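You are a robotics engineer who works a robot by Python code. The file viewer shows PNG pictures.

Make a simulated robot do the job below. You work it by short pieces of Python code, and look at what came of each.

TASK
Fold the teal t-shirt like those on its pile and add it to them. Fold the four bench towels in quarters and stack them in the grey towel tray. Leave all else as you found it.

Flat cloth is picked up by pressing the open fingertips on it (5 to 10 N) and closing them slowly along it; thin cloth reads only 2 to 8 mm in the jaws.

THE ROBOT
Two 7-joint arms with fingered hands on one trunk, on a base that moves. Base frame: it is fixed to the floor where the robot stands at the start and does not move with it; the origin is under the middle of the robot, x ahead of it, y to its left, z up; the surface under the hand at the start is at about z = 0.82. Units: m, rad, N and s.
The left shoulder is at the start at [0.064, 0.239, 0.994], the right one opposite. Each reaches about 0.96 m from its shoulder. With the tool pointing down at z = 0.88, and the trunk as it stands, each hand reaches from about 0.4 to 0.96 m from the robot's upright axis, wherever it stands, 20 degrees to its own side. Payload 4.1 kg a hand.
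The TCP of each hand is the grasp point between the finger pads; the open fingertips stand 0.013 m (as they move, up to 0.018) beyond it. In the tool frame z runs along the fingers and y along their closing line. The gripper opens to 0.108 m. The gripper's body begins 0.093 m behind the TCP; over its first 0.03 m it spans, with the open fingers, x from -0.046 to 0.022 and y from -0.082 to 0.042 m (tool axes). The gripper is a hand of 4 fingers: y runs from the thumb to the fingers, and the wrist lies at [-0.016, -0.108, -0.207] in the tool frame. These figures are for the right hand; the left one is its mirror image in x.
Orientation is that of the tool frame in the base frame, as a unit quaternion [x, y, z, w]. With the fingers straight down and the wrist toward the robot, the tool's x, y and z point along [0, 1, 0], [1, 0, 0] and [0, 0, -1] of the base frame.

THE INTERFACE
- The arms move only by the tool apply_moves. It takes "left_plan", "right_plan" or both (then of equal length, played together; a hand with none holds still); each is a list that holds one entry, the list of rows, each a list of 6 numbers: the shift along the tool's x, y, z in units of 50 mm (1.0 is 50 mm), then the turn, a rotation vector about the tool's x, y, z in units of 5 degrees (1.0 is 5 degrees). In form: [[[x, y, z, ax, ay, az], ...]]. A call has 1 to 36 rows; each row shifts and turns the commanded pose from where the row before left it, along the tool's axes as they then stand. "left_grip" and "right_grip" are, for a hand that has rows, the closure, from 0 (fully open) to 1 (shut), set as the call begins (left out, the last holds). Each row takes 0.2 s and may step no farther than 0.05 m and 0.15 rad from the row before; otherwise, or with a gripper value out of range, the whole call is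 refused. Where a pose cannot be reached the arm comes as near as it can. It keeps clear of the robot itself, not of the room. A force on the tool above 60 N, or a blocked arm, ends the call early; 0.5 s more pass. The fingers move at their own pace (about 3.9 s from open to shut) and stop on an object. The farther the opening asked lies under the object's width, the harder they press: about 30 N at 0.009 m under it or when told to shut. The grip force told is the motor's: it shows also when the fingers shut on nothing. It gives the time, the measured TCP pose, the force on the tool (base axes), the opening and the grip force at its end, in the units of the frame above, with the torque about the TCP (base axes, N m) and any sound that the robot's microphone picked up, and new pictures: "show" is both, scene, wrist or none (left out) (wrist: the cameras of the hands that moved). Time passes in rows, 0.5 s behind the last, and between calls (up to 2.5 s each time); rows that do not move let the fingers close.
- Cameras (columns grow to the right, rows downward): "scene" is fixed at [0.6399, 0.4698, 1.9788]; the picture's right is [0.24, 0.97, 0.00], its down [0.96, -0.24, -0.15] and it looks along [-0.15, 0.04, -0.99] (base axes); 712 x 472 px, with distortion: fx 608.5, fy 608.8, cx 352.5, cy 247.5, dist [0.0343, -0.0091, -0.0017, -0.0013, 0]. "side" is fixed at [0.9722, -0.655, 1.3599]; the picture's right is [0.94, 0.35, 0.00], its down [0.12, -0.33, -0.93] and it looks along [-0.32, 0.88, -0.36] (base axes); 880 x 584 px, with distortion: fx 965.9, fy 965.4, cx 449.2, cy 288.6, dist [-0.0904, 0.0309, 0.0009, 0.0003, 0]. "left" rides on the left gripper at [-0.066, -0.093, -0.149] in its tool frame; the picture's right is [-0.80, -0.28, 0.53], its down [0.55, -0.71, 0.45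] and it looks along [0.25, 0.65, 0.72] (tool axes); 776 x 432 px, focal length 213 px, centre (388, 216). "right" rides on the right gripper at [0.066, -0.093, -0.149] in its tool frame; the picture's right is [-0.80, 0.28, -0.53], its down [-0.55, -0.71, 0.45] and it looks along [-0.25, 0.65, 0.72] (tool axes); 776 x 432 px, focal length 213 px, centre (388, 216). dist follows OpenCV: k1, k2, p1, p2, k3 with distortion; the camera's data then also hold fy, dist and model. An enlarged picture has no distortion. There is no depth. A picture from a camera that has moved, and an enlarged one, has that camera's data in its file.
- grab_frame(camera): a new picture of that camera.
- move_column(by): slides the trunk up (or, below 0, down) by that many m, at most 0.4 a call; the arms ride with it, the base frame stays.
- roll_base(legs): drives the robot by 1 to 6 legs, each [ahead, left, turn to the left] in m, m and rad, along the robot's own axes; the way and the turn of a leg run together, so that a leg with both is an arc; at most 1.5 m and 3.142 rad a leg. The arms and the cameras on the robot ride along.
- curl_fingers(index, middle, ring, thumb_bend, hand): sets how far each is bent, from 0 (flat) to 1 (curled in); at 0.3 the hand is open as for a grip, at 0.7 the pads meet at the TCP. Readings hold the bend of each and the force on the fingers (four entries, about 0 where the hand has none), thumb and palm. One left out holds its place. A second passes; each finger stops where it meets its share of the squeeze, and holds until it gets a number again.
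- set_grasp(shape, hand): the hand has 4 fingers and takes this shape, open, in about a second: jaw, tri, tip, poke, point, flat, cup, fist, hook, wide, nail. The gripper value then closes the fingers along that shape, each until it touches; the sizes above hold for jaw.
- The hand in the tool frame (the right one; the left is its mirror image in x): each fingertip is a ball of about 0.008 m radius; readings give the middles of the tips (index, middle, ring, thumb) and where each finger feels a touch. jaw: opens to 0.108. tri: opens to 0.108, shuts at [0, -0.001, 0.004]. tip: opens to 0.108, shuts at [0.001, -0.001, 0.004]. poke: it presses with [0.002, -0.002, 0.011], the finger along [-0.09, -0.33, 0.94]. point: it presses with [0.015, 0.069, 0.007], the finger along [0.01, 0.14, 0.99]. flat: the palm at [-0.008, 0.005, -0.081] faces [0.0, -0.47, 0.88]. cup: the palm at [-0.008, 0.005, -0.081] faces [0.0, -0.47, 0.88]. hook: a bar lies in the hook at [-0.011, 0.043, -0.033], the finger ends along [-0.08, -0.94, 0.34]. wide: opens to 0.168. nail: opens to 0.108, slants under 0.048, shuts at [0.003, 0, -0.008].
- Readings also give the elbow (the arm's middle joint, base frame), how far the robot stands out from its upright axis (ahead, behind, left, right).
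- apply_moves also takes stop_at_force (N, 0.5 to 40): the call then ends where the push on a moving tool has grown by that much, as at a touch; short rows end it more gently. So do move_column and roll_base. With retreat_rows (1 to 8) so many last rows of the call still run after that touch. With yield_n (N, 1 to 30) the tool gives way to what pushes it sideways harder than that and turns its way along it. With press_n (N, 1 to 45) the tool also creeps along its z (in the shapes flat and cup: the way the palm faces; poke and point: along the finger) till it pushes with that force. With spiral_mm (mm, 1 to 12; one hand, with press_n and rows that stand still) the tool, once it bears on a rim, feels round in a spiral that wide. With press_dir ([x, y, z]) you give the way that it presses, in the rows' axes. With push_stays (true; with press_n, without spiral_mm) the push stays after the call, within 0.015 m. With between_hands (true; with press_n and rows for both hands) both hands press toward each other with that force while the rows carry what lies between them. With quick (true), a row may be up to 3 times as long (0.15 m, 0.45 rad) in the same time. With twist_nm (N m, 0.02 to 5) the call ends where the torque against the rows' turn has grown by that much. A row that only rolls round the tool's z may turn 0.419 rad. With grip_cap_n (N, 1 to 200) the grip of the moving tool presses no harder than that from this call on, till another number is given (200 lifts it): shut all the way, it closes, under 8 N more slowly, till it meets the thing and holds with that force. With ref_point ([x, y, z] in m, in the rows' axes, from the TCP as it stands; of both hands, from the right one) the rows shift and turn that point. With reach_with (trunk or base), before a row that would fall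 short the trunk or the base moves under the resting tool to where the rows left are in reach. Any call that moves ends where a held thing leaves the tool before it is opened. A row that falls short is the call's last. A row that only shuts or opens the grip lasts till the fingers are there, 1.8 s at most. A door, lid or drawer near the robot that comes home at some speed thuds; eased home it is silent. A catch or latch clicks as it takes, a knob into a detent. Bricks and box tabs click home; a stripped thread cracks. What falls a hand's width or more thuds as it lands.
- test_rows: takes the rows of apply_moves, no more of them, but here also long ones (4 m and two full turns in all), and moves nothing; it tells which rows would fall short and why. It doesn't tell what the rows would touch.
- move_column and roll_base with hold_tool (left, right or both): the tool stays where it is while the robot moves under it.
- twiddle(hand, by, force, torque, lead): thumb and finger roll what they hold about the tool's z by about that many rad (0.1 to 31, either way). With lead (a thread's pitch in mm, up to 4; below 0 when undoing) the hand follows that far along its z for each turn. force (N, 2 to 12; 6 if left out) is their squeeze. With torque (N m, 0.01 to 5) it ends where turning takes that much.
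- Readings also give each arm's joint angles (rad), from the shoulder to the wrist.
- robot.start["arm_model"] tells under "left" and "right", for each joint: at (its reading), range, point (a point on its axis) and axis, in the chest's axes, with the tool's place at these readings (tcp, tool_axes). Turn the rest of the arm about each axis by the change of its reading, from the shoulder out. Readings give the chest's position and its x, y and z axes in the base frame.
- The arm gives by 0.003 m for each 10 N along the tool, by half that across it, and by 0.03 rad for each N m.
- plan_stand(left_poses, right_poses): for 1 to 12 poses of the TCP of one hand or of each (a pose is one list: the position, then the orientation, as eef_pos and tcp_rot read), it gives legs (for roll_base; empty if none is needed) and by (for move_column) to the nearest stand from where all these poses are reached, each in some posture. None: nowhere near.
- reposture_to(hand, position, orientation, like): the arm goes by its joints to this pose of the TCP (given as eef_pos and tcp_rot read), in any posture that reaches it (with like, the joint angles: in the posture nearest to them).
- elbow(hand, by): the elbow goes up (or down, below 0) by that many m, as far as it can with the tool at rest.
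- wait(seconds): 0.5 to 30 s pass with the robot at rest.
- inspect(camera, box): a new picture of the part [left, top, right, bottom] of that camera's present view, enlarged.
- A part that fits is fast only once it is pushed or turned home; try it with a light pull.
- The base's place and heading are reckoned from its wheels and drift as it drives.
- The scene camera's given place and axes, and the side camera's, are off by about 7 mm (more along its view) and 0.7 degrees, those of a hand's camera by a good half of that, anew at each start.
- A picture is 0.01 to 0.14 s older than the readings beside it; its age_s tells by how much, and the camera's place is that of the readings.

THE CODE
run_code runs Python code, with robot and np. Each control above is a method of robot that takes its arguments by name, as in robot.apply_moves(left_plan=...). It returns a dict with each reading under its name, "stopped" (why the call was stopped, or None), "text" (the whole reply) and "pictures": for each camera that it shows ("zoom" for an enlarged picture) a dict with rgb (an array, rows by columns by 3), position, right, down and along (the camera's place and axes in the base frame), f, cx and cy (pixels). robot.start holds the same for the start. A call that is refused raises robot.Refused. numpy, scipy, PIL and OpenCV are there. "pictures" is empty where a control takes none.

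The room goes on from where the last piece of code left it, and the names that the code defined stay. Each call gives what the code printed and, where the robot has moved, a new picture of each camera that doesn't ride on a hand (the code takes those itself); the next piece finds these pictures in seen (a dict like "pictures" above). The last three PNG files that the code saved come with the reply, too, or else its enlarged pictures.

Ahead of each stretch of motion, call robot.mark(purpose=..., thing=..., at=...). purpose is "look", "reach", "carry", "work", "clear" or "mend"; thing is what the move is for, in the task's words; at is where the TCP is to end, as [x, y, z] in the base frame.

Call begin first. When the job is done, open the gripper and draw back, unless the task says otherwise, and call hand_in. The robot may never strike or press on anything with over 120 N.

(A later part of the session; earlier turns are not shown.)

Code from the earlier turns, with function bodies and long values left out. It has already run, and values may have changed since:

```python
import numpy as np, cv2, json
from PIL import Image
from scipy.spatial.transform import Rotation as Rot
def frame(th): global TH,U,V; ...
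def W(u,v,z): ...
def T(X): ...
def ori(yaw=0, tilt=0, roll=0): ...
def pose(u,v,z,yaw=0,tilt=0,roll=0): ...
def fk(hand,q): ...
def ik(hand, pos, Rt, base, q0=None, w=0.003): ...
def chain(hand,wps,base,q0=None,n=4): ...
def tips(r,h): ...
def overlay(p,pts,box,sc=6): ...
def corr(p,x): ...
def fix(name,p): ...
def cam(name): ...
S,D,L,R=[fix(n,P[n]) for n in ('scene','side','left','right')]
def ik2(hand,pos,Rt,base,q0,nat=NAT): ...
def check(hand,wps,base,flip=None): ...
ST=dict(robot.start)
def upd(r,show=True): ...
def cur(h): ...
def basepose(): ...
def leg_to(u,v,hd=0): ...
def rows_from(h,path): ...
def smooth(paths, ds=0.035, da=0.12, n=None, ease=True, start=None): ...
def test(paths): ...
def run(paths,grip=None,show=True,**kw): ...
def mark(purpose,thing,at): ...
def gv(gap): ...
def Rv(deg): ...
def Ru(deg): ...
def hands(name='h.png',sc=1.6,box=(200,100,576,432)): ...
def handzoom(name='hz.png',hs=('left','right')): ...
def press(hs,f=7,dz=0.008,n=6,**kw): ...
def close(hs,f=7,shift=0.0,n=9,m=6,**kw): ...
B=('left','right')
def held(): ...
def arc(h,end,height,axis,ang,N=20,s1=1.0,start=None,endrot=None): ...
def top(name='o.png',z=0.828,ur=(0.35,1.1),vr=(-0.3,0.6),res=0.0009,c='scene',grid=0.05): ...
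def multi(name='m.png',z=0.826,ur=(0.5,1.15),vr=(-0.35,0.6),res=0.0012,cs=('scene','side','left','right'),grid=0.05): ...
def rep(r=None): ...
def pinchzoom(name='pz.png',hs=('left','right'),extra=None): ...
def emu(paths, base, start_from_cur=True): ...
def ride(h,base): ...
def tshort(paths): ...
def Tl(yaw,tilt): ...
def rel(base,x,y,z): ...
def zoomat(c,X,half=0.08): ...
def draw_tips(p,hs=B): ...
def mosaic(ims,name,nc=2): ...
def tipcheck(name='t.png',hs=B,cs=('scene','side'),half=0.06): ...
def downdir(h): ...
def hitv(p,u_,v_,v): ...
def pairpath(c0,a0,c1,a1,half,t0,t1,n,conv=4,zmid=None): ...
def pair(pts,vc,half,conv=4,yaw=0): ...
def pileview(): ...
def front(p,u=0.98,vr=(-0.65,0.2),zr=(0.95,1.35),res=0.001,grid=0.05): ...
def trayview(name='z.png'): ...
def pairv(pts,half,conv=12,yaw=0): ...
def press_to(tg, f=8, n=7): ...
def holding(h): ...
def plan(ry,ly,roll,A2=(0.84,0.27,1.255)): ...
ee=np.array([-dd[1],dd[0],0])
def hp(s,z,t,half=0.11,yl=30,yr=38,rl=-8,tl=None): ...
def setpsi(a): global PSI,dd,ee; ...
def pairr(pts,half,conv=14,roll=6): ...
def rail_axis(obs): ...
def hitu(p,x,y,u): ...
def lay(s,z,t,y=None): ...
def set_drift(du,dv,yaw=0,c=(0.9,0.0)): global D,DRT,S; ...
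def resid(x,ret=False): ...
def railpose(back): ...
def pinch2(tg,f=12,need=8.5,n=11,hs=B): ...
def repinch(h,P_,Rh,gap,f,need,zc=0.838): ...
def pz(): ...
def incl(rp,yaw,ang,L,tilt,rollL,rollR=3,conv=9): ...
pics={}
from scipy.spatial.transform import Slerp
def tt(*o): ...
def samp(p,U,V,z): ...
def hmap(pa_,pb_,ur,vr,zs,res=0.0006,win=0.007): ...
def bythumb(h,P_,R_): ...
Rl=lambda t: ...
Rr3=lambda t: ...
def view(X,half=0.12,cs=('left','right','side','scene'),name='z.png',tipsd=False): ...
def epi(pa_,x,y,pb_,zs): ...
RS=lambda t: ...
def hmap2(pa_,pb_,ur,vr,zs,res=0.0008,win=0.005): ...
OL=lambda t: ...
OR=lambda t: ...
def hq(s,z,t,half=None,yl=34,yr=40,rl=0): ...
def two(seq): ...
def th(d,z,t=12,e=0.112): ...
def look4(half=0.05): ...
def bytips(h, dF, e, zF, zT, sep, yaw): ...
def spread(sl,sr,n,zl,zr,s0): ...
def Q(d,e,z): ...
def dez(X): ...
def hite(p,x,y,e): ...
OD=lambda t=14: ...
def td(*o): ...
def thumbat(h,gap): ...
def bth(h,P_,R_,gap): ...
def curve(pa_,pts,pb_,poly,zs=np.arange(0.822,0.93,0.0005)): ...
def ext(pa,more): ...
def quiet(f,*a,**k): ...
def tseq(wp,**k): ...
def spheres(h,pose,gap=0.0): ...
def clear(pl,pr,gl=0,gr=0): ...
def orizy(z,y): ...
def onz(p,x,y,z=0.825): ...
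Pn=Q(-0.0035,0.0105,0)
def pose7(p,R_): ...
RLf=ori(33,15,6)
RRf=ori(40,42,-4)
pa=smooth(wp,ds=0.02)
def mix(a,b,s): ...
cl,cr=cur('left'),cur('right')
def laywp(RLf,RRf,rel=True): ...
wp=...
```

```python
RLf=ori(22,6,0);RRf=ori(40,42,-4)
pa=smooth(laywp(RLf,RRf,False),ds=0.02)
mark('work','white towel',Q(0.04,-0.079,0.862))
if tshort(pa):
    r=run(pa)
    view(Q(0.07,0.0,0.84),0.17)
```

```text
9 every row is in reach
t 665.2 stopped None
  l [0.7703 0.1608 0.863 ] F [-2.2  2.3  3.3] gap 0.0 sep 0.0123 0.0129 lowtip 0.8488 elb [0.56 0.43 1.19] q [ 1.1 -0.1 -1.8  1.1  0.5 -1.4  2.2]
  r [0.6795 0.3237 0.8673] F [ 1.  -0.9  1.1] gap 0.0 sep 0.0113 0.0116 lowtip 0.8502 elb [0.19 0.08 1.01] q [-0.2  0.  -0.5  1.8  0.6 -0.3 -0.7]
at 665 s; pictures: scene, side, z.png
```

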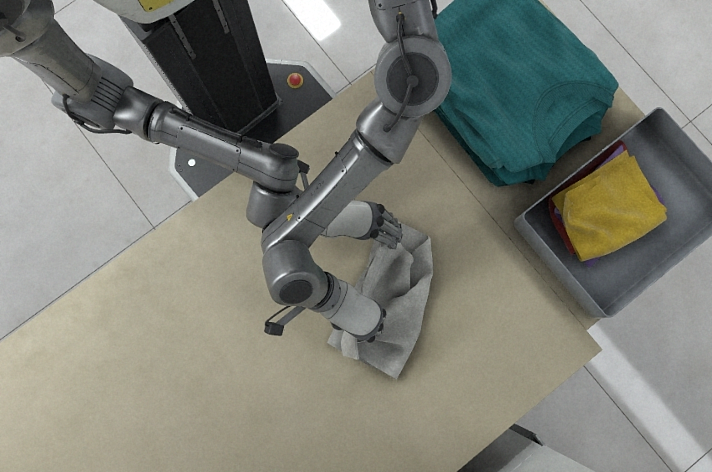

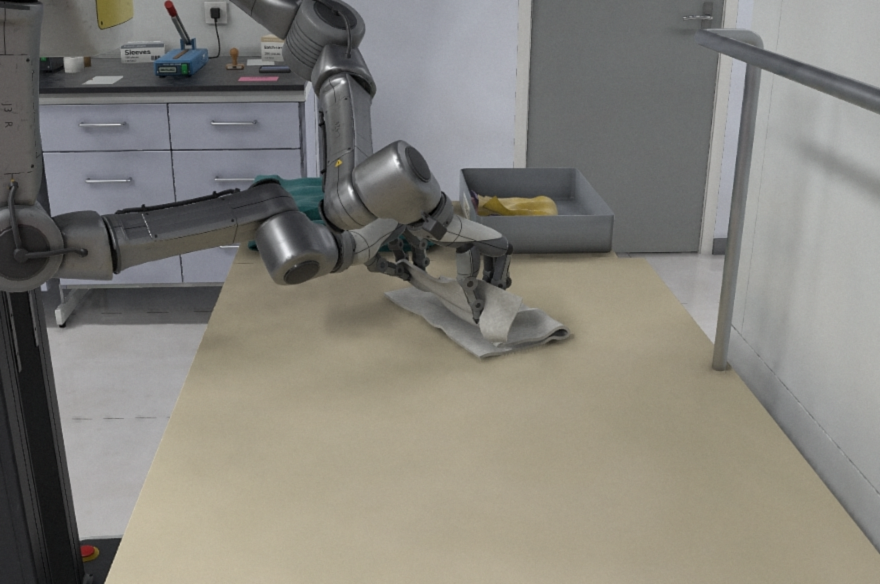

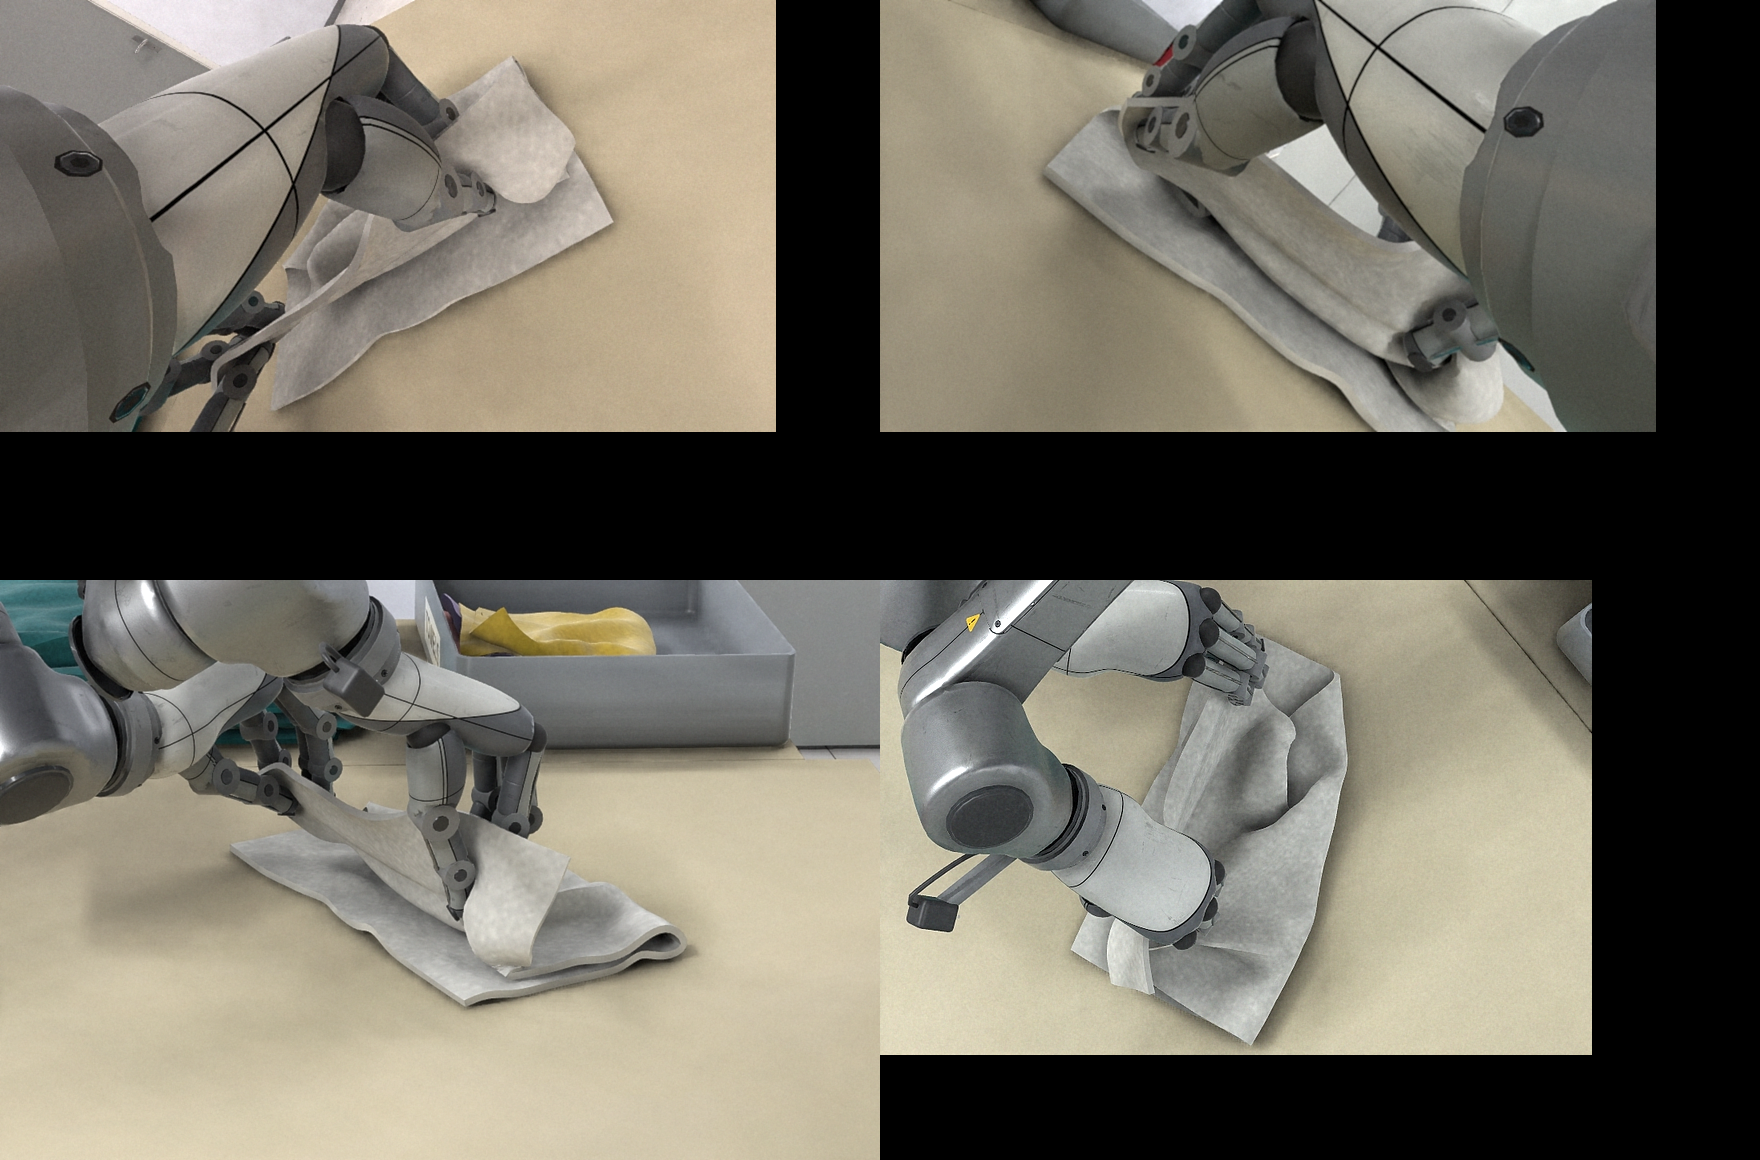

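```python
cl,cr=cur('left'),cur('right')
def midtest(c,yaw,conv=11,half=0.055):
    pp=pairr([(c[0],c[1],0.838,2,yaw)],half,conv,6);pl,pr=pp['left'][0],pp['right'][0]
    wp={'left':[(cl[0]+[0.03,0.02,0.15],cl[1]),(np.array([0.8,0.42,1.02]),ori(-10,5,0)),(pl[0]+[0,0,0.1],pl[1]),pl],
        'right':[(cr[0]+[0,-0.01,0.03],cr[1]),(np.array([0.68,0.14,0.93]),ori(25,20,0)),(pr[0]+[0,0,0.1],pr[1]),pr]}
    return tseq(wp,ds=0.1,da=0.4)
for c in [(0.78,0.25),(0.72,0.2),(0.72,0.3)]:
    for yaw in (-66,-55,-45,-35):
        v,t=midtest(c,yaw);print(c,yaw,v,'' if v else t[:170])
```

```text
(0.78, 0.25) -66 True 
(0.78, 0.25) -55 True 
(0.78, 0.25) -45 True 
(0.78, 0.25) -35 True 
(0.72, 0.2) -66 True 
(0.72, 0.2) -55 True 
(0.72, 0.2) -45 True 
(0.72, 0.2) -35 True 
(0.72, 0.3) -66 True 
(0.72, 0.3) -55 True 
(0.72, 0.3) -45 True 
(0.72, 0.3) -35 True
at 665 s; pictures: scene, side
```

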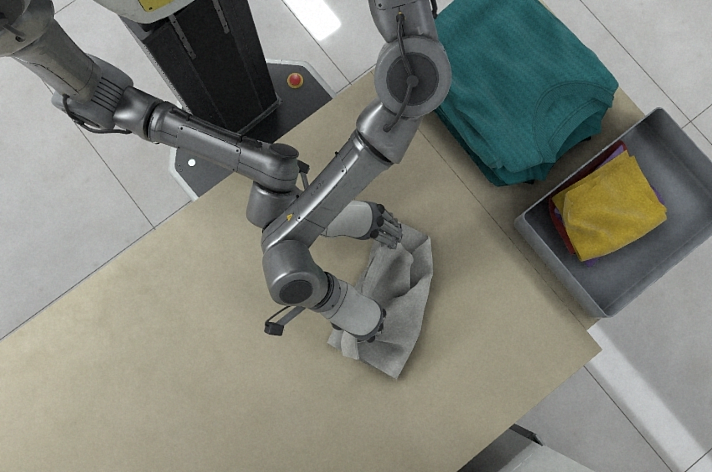

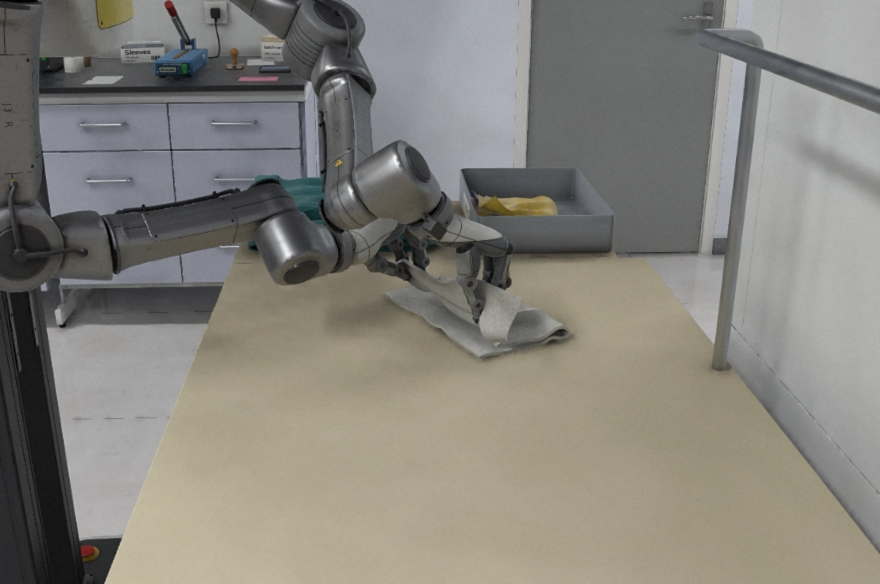

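```python
EL,ER=-0.079,0.105
def hp(d,z,lo,ro,dz=0.0): return (Q(d+0.006,EL,z),ori(*lo)),(Q(d-0.006,ER,z+0.008+dz),ori(*ro))
seq=[hp(0.06,0.91,(23,4,0),(41,41,-4)),hp(0.10,0.97,(24,0,0),(42,38,-4)),hp(0.095,1.05,(24,-4,0),(40,35,-4)),hp(0.06,1.115,(24,-6,0),(38,33,-4)),hp(0.045,1.175,(24,-6,0),(38,33,-4))]
pa=smooth(two(seq),ds=0.035)
print(min(clear(a,b) for a,b in zip(pa['left'],pa['right'])))
mark('mend','white towel',seq[-1][0][0])
if tshort(pa):
    r=run(pa)
    view(Q(0.05,0.0,1.0),0.21)
```

```text
(0.049, 'housing', 'housing')
12 every row is in reach
t 668.3 stopped None
  l [0.7793 0.1658 1.1744] F [-1.9  3.9  1.9] gap 0.0 sep 0.0123 0.0129 lowtip 1.1619 elb [0.64 0.49 1.4 ] q [ 1.6  0.2 -1.4  1.6  1.1 -1.8  2.1]
  r [0.6942 0.3287 1.1828] F [ 2.6 -2.  -2.3] gap 0.0 sep 0.0113 0.0116 lowtip 1.1665 elb [0.4  0.02 1.04] q [ 0.4  0.2 -0.7  2.4 -0.  -1.3  0.4]
at 670 s; pictures: scene, side, z.png
```

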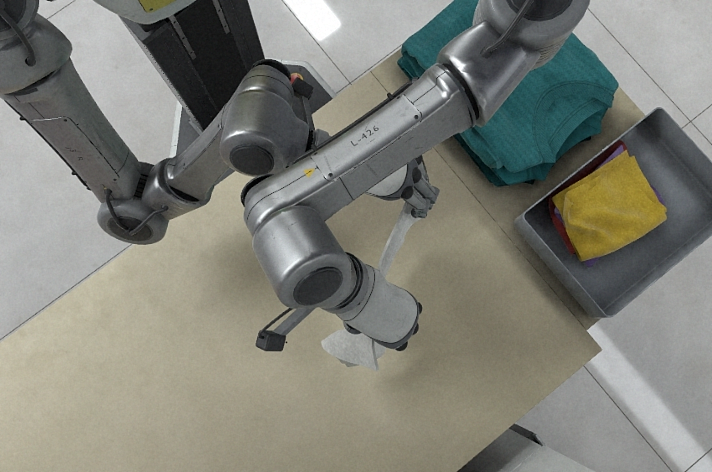

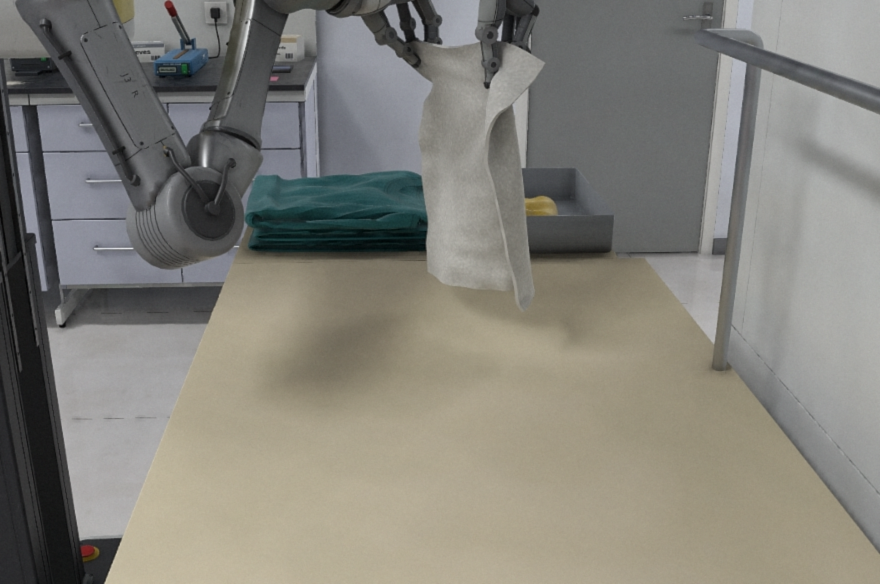

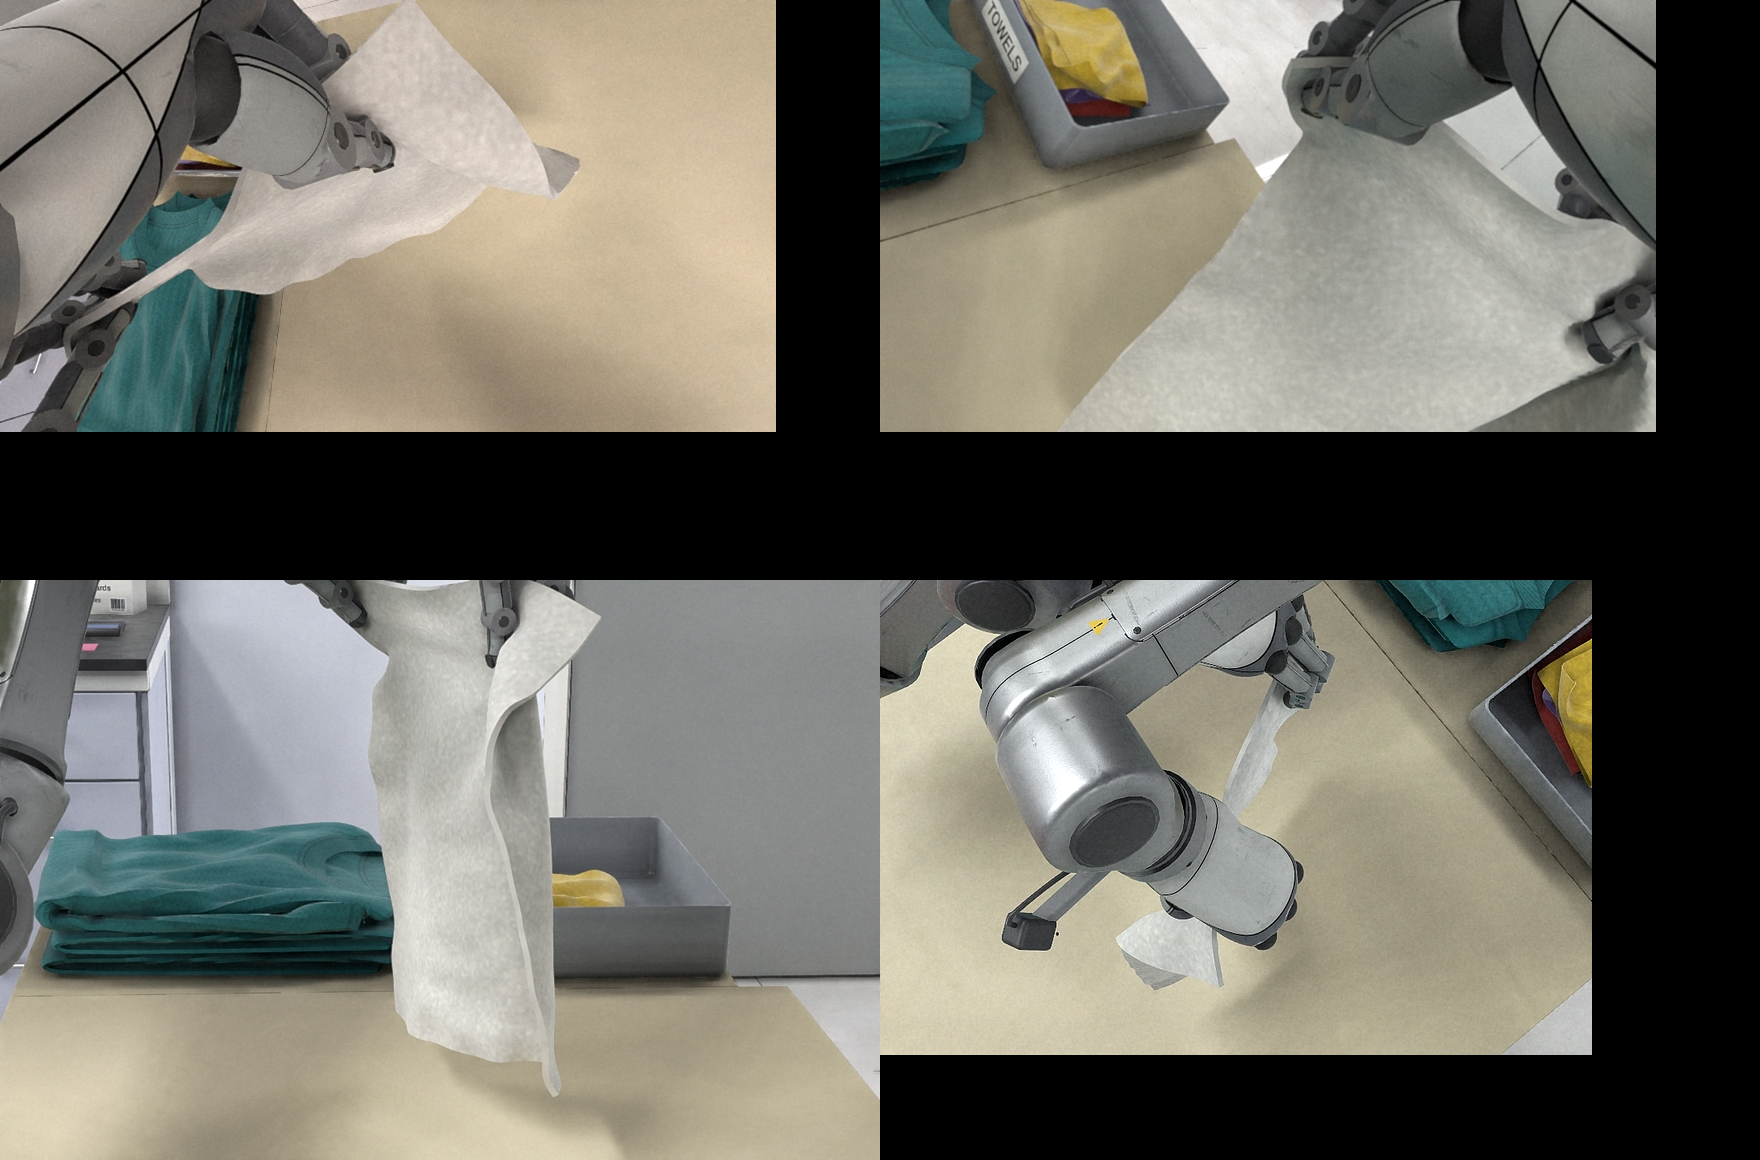

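```python
mark('mend','white towel',Q(0.051,-0.112,1.175))
c=cur('left')
pa={'left':[c]+[(c[0]-s*ee,ori(24,-6,0)) for s in (0.007,0.015,0.023,0.030,0.036)]}
if tshort(pa):
    r=run(pa,grip={'left':1.0},grip_cap_n=1.5)
    c2=c[0]-0.036*ee
    r=run({'left':[(c2+s*ee,ori(24,-6,0)) for s in (0.002,0.006,0.009)]},grip={'left':1.0},grip_cap_n=200)
    print(holding('left'),ST['left_grip_force'])
    for h in B: print([dez(x).tolist() for x in tips(ST,h)])
    view(Q(0.05,0.0,1.0),0.21)
```

```text
6 every row is in reach
t 672.0 stopped None
  l [0.793  0.1345 1.1748] F [-6.1 11.5  1.1] gap 0.0 sep 0.0159 0.0178 lowtip 1.1619 elb [0.63 0.45 1.41] q [ 1.6  0.2 -1.4  1.5  1.1 -1.7  2.1]
  r [0.6955 0.3258 1.1828] F [  4.9 -10.6  -1.1] gap 0.0 sep 0.0113 0.0116 lowtip 1.1665 elb [0.4  0.02 1.04] q [ 0.4  0.2 -0.7  2.4 -0.  -1.3  0.4]
t 673.2 stopped None
  l [0.7905 0.1399 1.1745] F [-3.8  8.5  2.4] gap 0.0 sep 0.0117 0.0151 lowtip 1.1621 elb [0.64 0.46 1.41] q [ 1.6  0.2 -1.4  1.5  1.1 -1.7  2.1]
  r [0.6948 0.3272 1.1828] F [ 3.5 -8.  -0.8] gap 0.0 sep 0.0113 0.0116 lowtip 1.1665 elb [0.4  0.02 1.04] q [ 0.4  0.2 -0.7  2.4 -0.  -1.3  0.4]
True 29.6
[[0.0478, -0.1169, 1.1713], [0.0511, -0.1007, 1.1704], [0.0495, -0.0791, 1.174], [0.0359, -0.1079, 1.1701]]
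[[0.0406, 0.1137, 1.1799], [0.0455, 0.0906, 1.1815], [0.0449, 0.0757, 1.1844], [0.0332, 0.1018, 1.1745]]
at 675 s; pictures: scene, side, z.png
```

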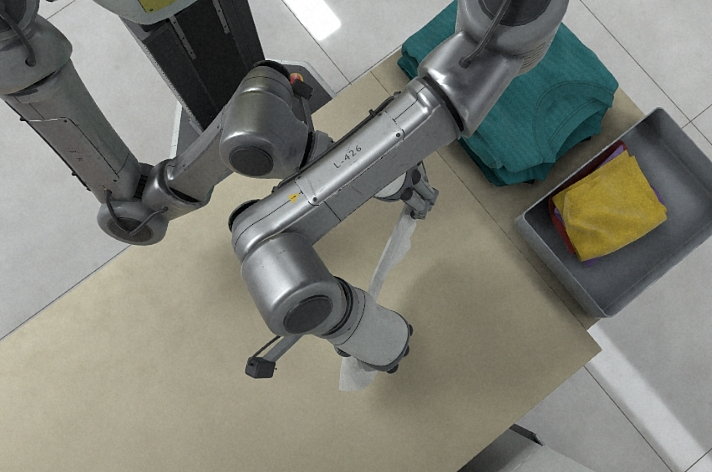

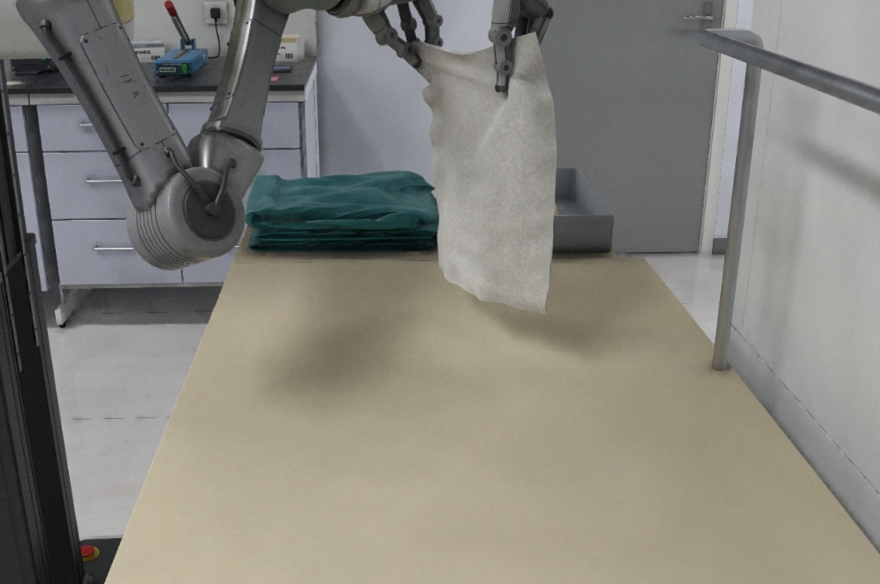

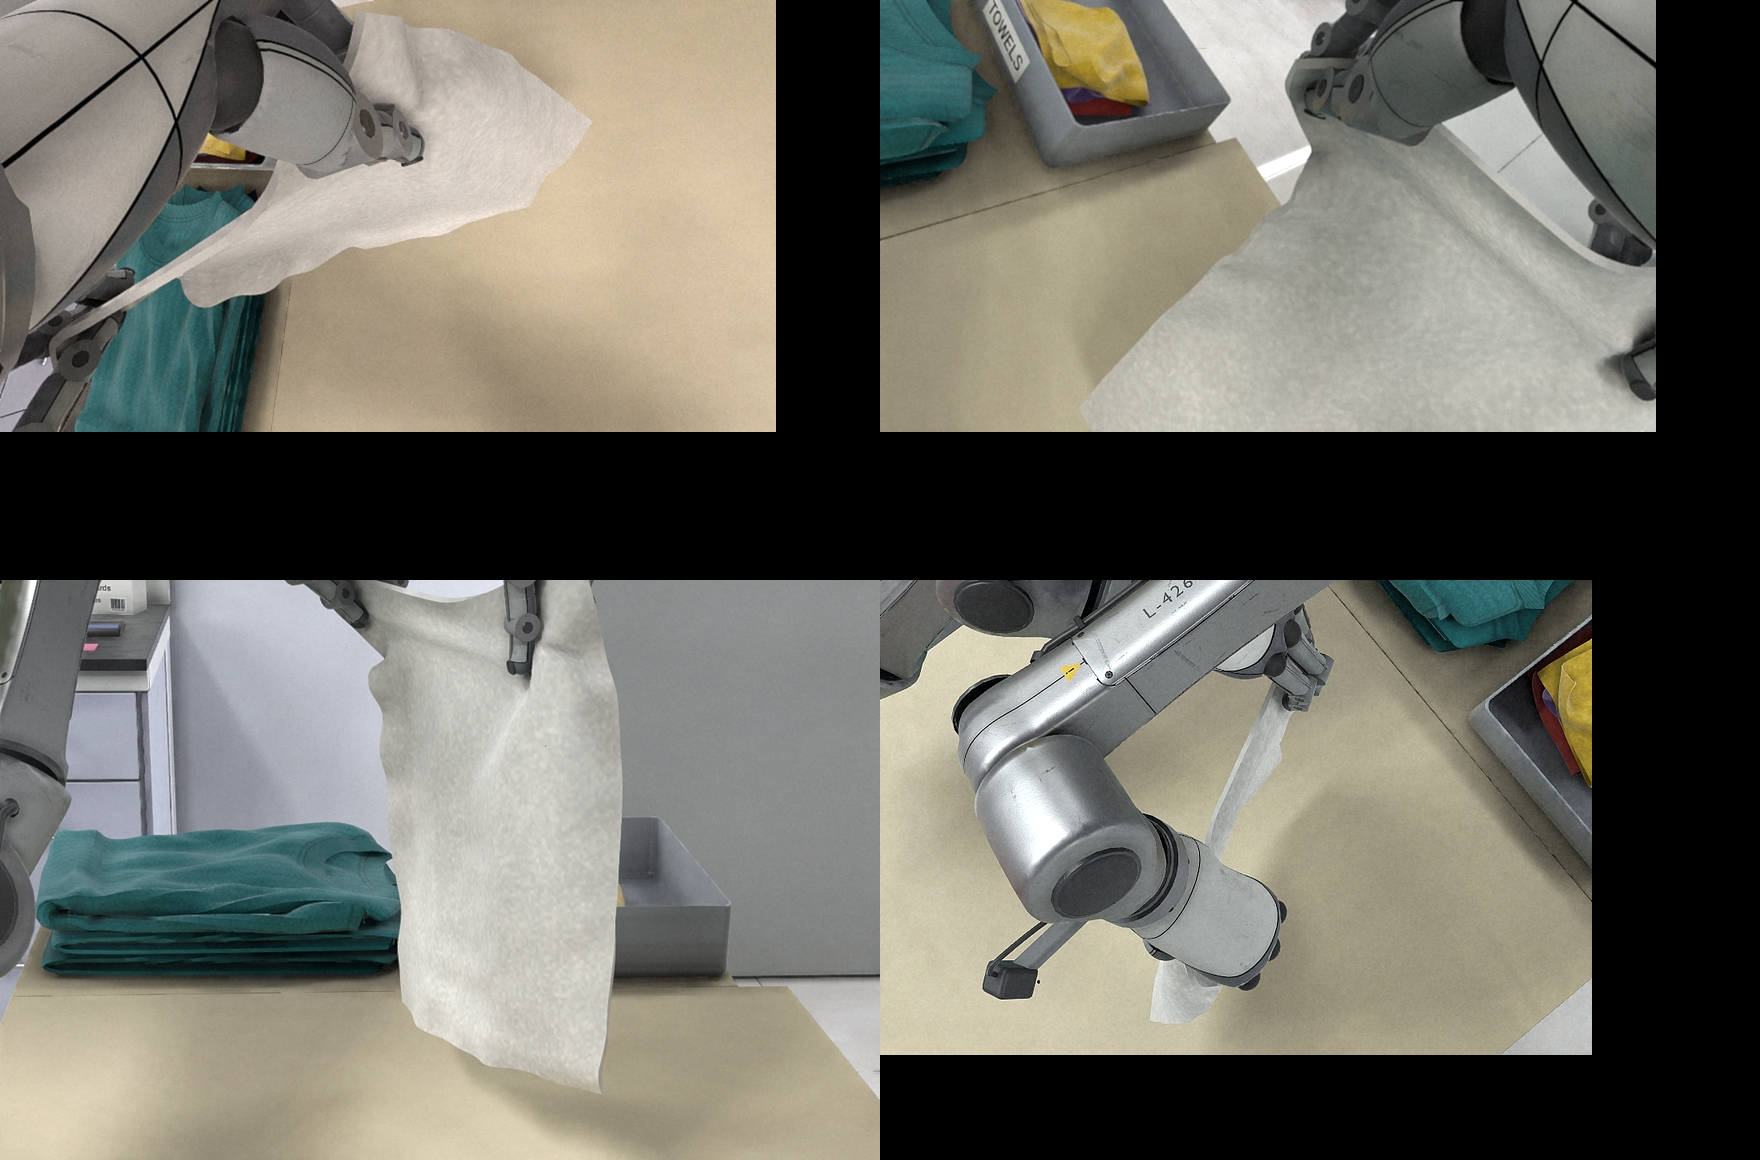

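```python
l_,r_,s_,c_=pics['left'],pics['right'],pics['side'],pics['scene']
print('bottom R');td((l_,591,122),(s_,601,513),(c_,1150-880,1020-580))
print('bottom L');td((r_,1080-880,410),(s_,402,420))
print('top R');td((l_,357,14),(D,535,33))
p1=zoomat('side',W(*Q(0.045,0,1.18)),0.07);pics['side']=p1
p2=zoomat('left',W(*Q(0.04,0.11,1.18)),0.04);p3=zoomat('right',W(*Q(0.04,0.11,1.18)),0.04)
mosaic([Image.fromarray(p['rgb']) for p in (p1,p2,p3)],'z.png')
```

```text
bottom R
[ 0.0598 -0.1938  0.8957] [0.0046 0.0006 0.0044]
bottom L
[0.0588 0.07   0.8785] [0.0009 0.0009]
top R
[ 0.065  -0.1346  1.2323] [0.0024 0.0024]
at 676 s; pictures: z.png
```

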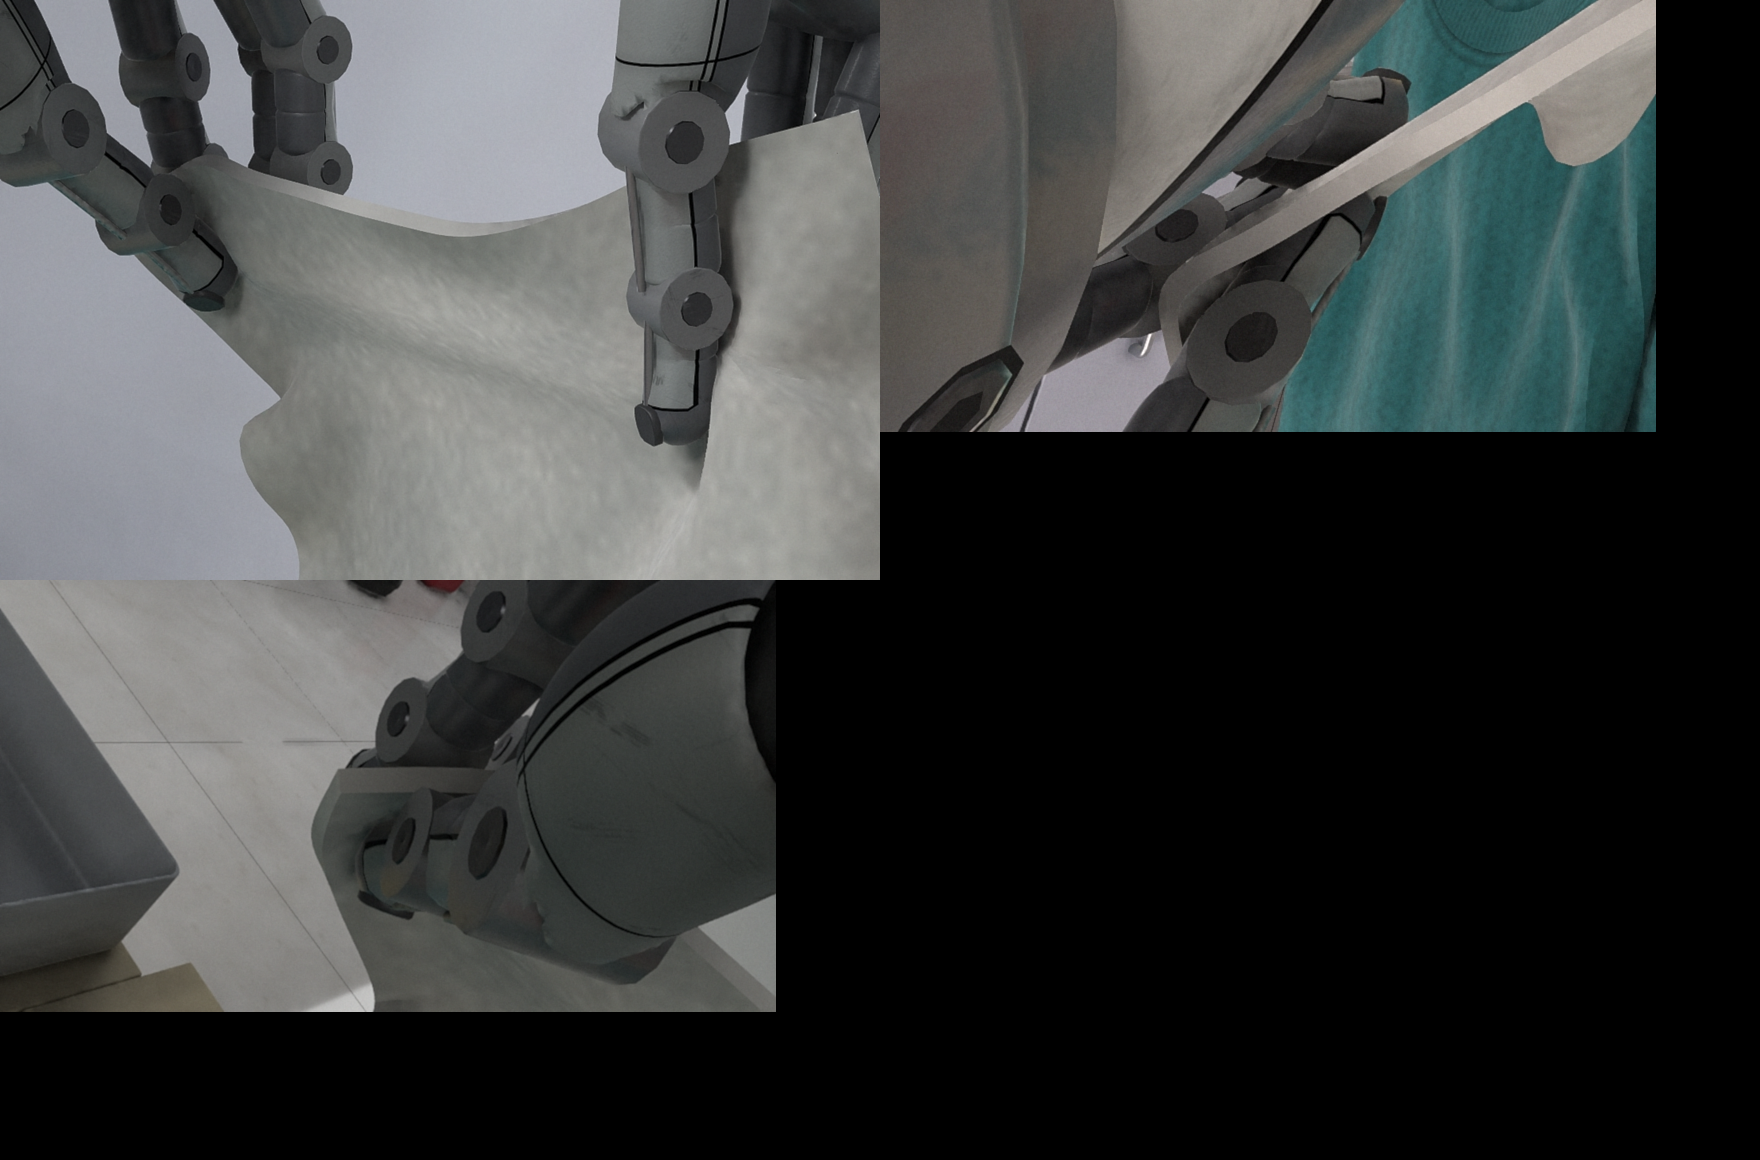

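```python
EL,ER=-0.088,0.105
def hq2(d,z,lo,ro,a=90):
    # d,z: right pinch; the left one lies 0.03 farther along the cloth, which leaves the hands at a deg below the horizontal
    o=0.029*np.array([np.cos(np.radians(a)),-np.sin(np.radians(a))])
    return (Q(d+o[0]+0.004,EL,z+o[1]),ori(*lo)),(Q(d,ER,z),ori(*ro))
L0,R0=(24,-4,0),(38,34,-4)
seq=[hq2(0.025,1.16,L0,R0),hq2(0.035,1.128,L0,R0),hq2(0.062,1.103,L0,R0),hq2(0.11,1.06,L0,R0,95),hq2(0.165,1.01,L0,R0,98),hq2(0.215,0.962,L0,R0,100)]
pa=smooth(two(seq),ds=0.025)
print(min(clear(a,b) for a,b in zip(pa['left'],pa['right'])))
mark('work','white towel',seq[-1][0][0])
if tshort(pa):
    r=run(pa)
    view(Q(0.12,0.0,0.86),0.18)
```

```text
(0.051, 'housing', 'housing')
16 every row is in reach
t 679.4 stopped None
  l [0.9354 0.2247 0.9323] F [-2.   1.9  2.3] gap 0.0 sep 0.0116 0.0130 lowtip 0.9198 elb [0.59 0.41 1.27] q [ 1.3 -0.1 -1.8  0.6  1.  -1.1  1.7]
  r [0.8526 0.4046 0.9614] F [-0.5 -1.5  1. ] gap 0.0 sep 0.0113 0.0116 lowtip 0.9450 elb [0.42 0.08 1.05] q [ 0.4  0.1 -0.8  1.4 -0.2 -0.5  0.5]
at 680 s; pictures: scene, side, z.png
```

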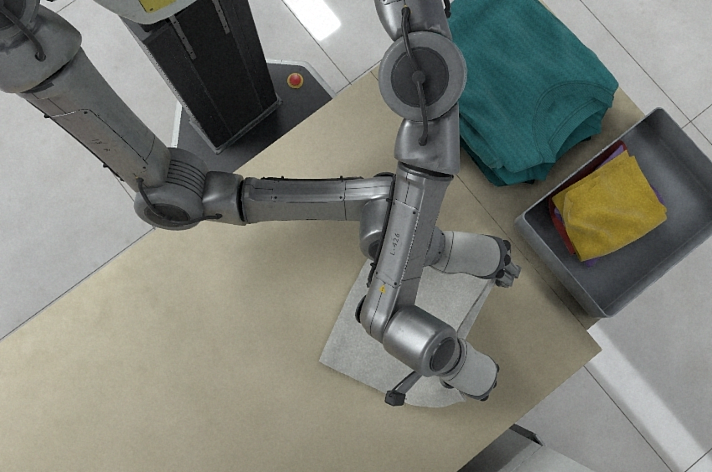

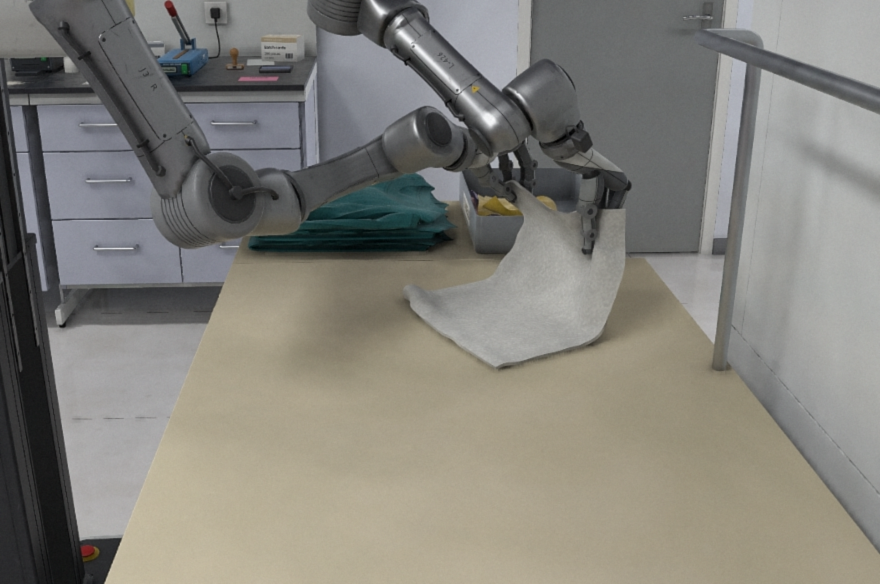

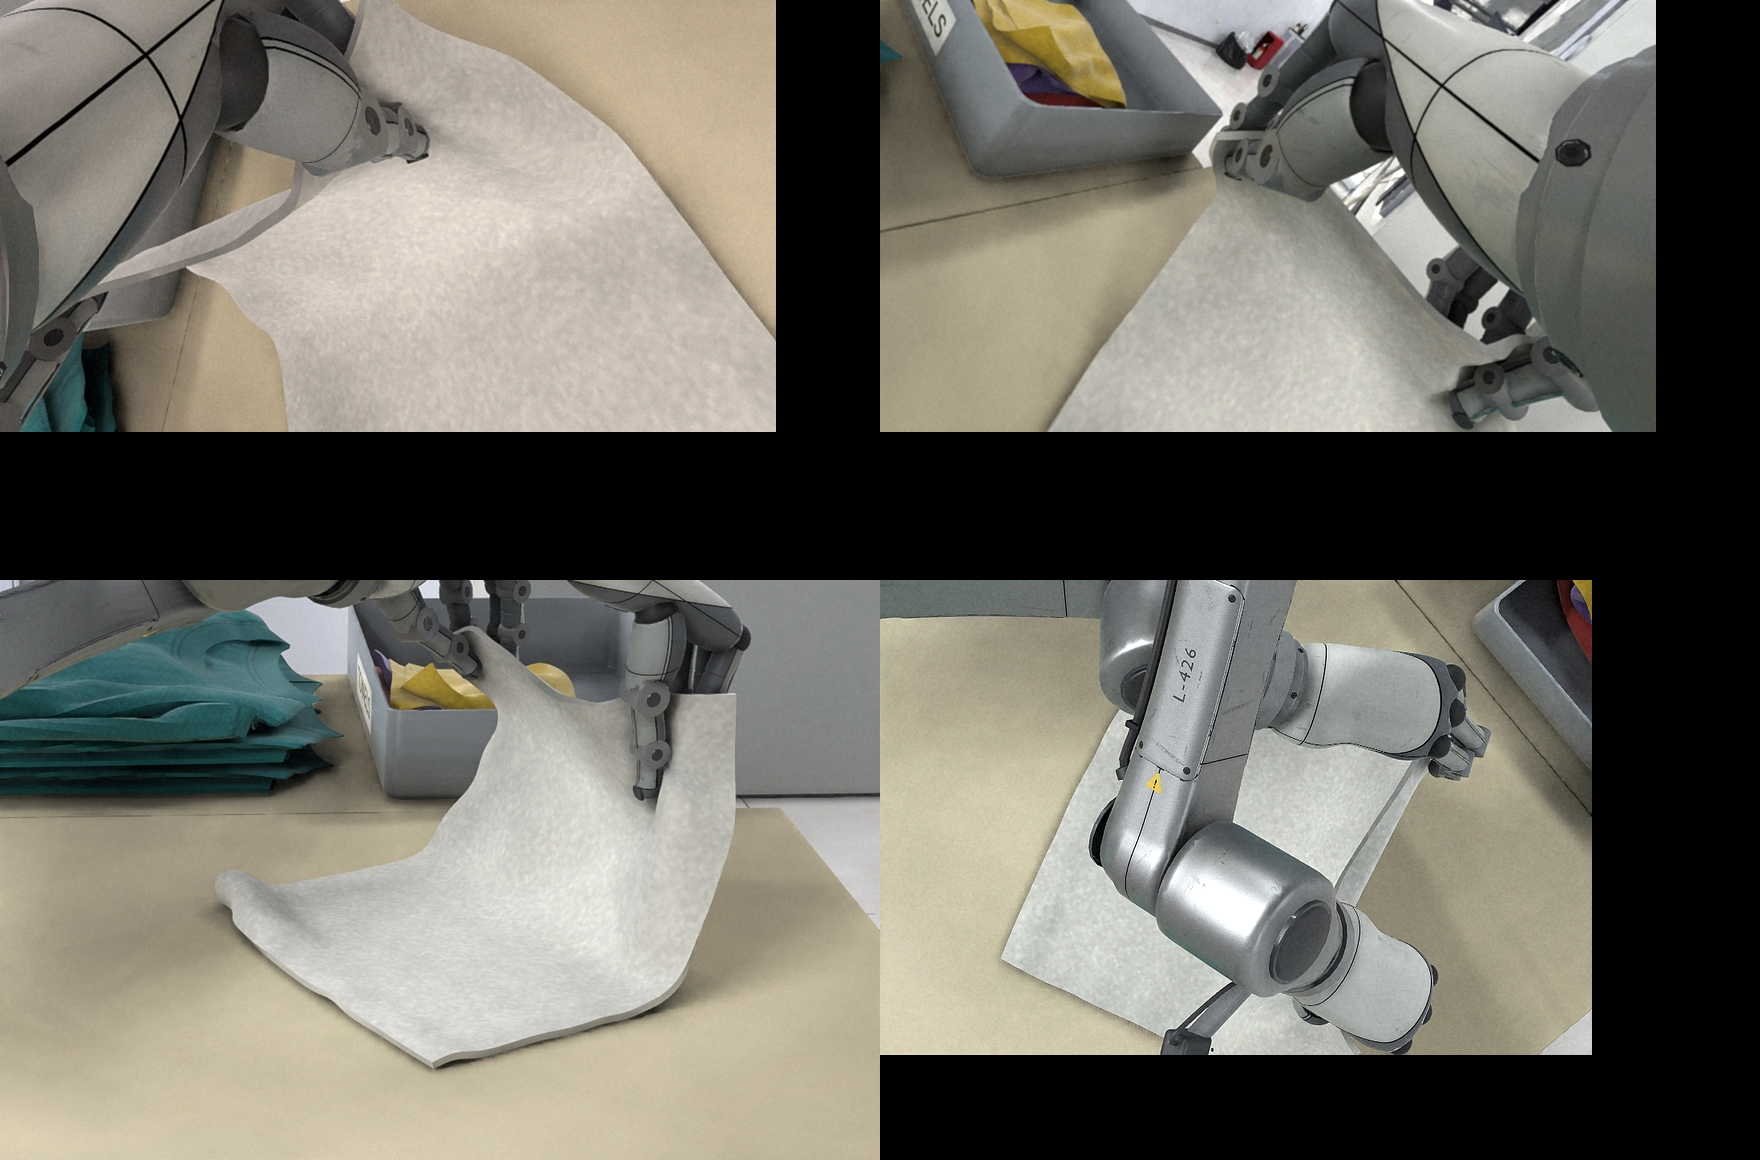

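```python
ims=[]
for c in ('side','left','right','scene'):
    try:
        p=zoomat(c,W(*Q(0.03,0.09,0.835)),0.05);pics[c]=p;ims.append(Image.fromarray(p['rgb']))
    except Exception as e: print(c,e)
mosaic(ims,'z.png');hands()
```

```text
left 532 is not a number from 0 to 432
right 1106 is not a number from 0 to 432
at 680 s; pictures: z.png, h.png
```

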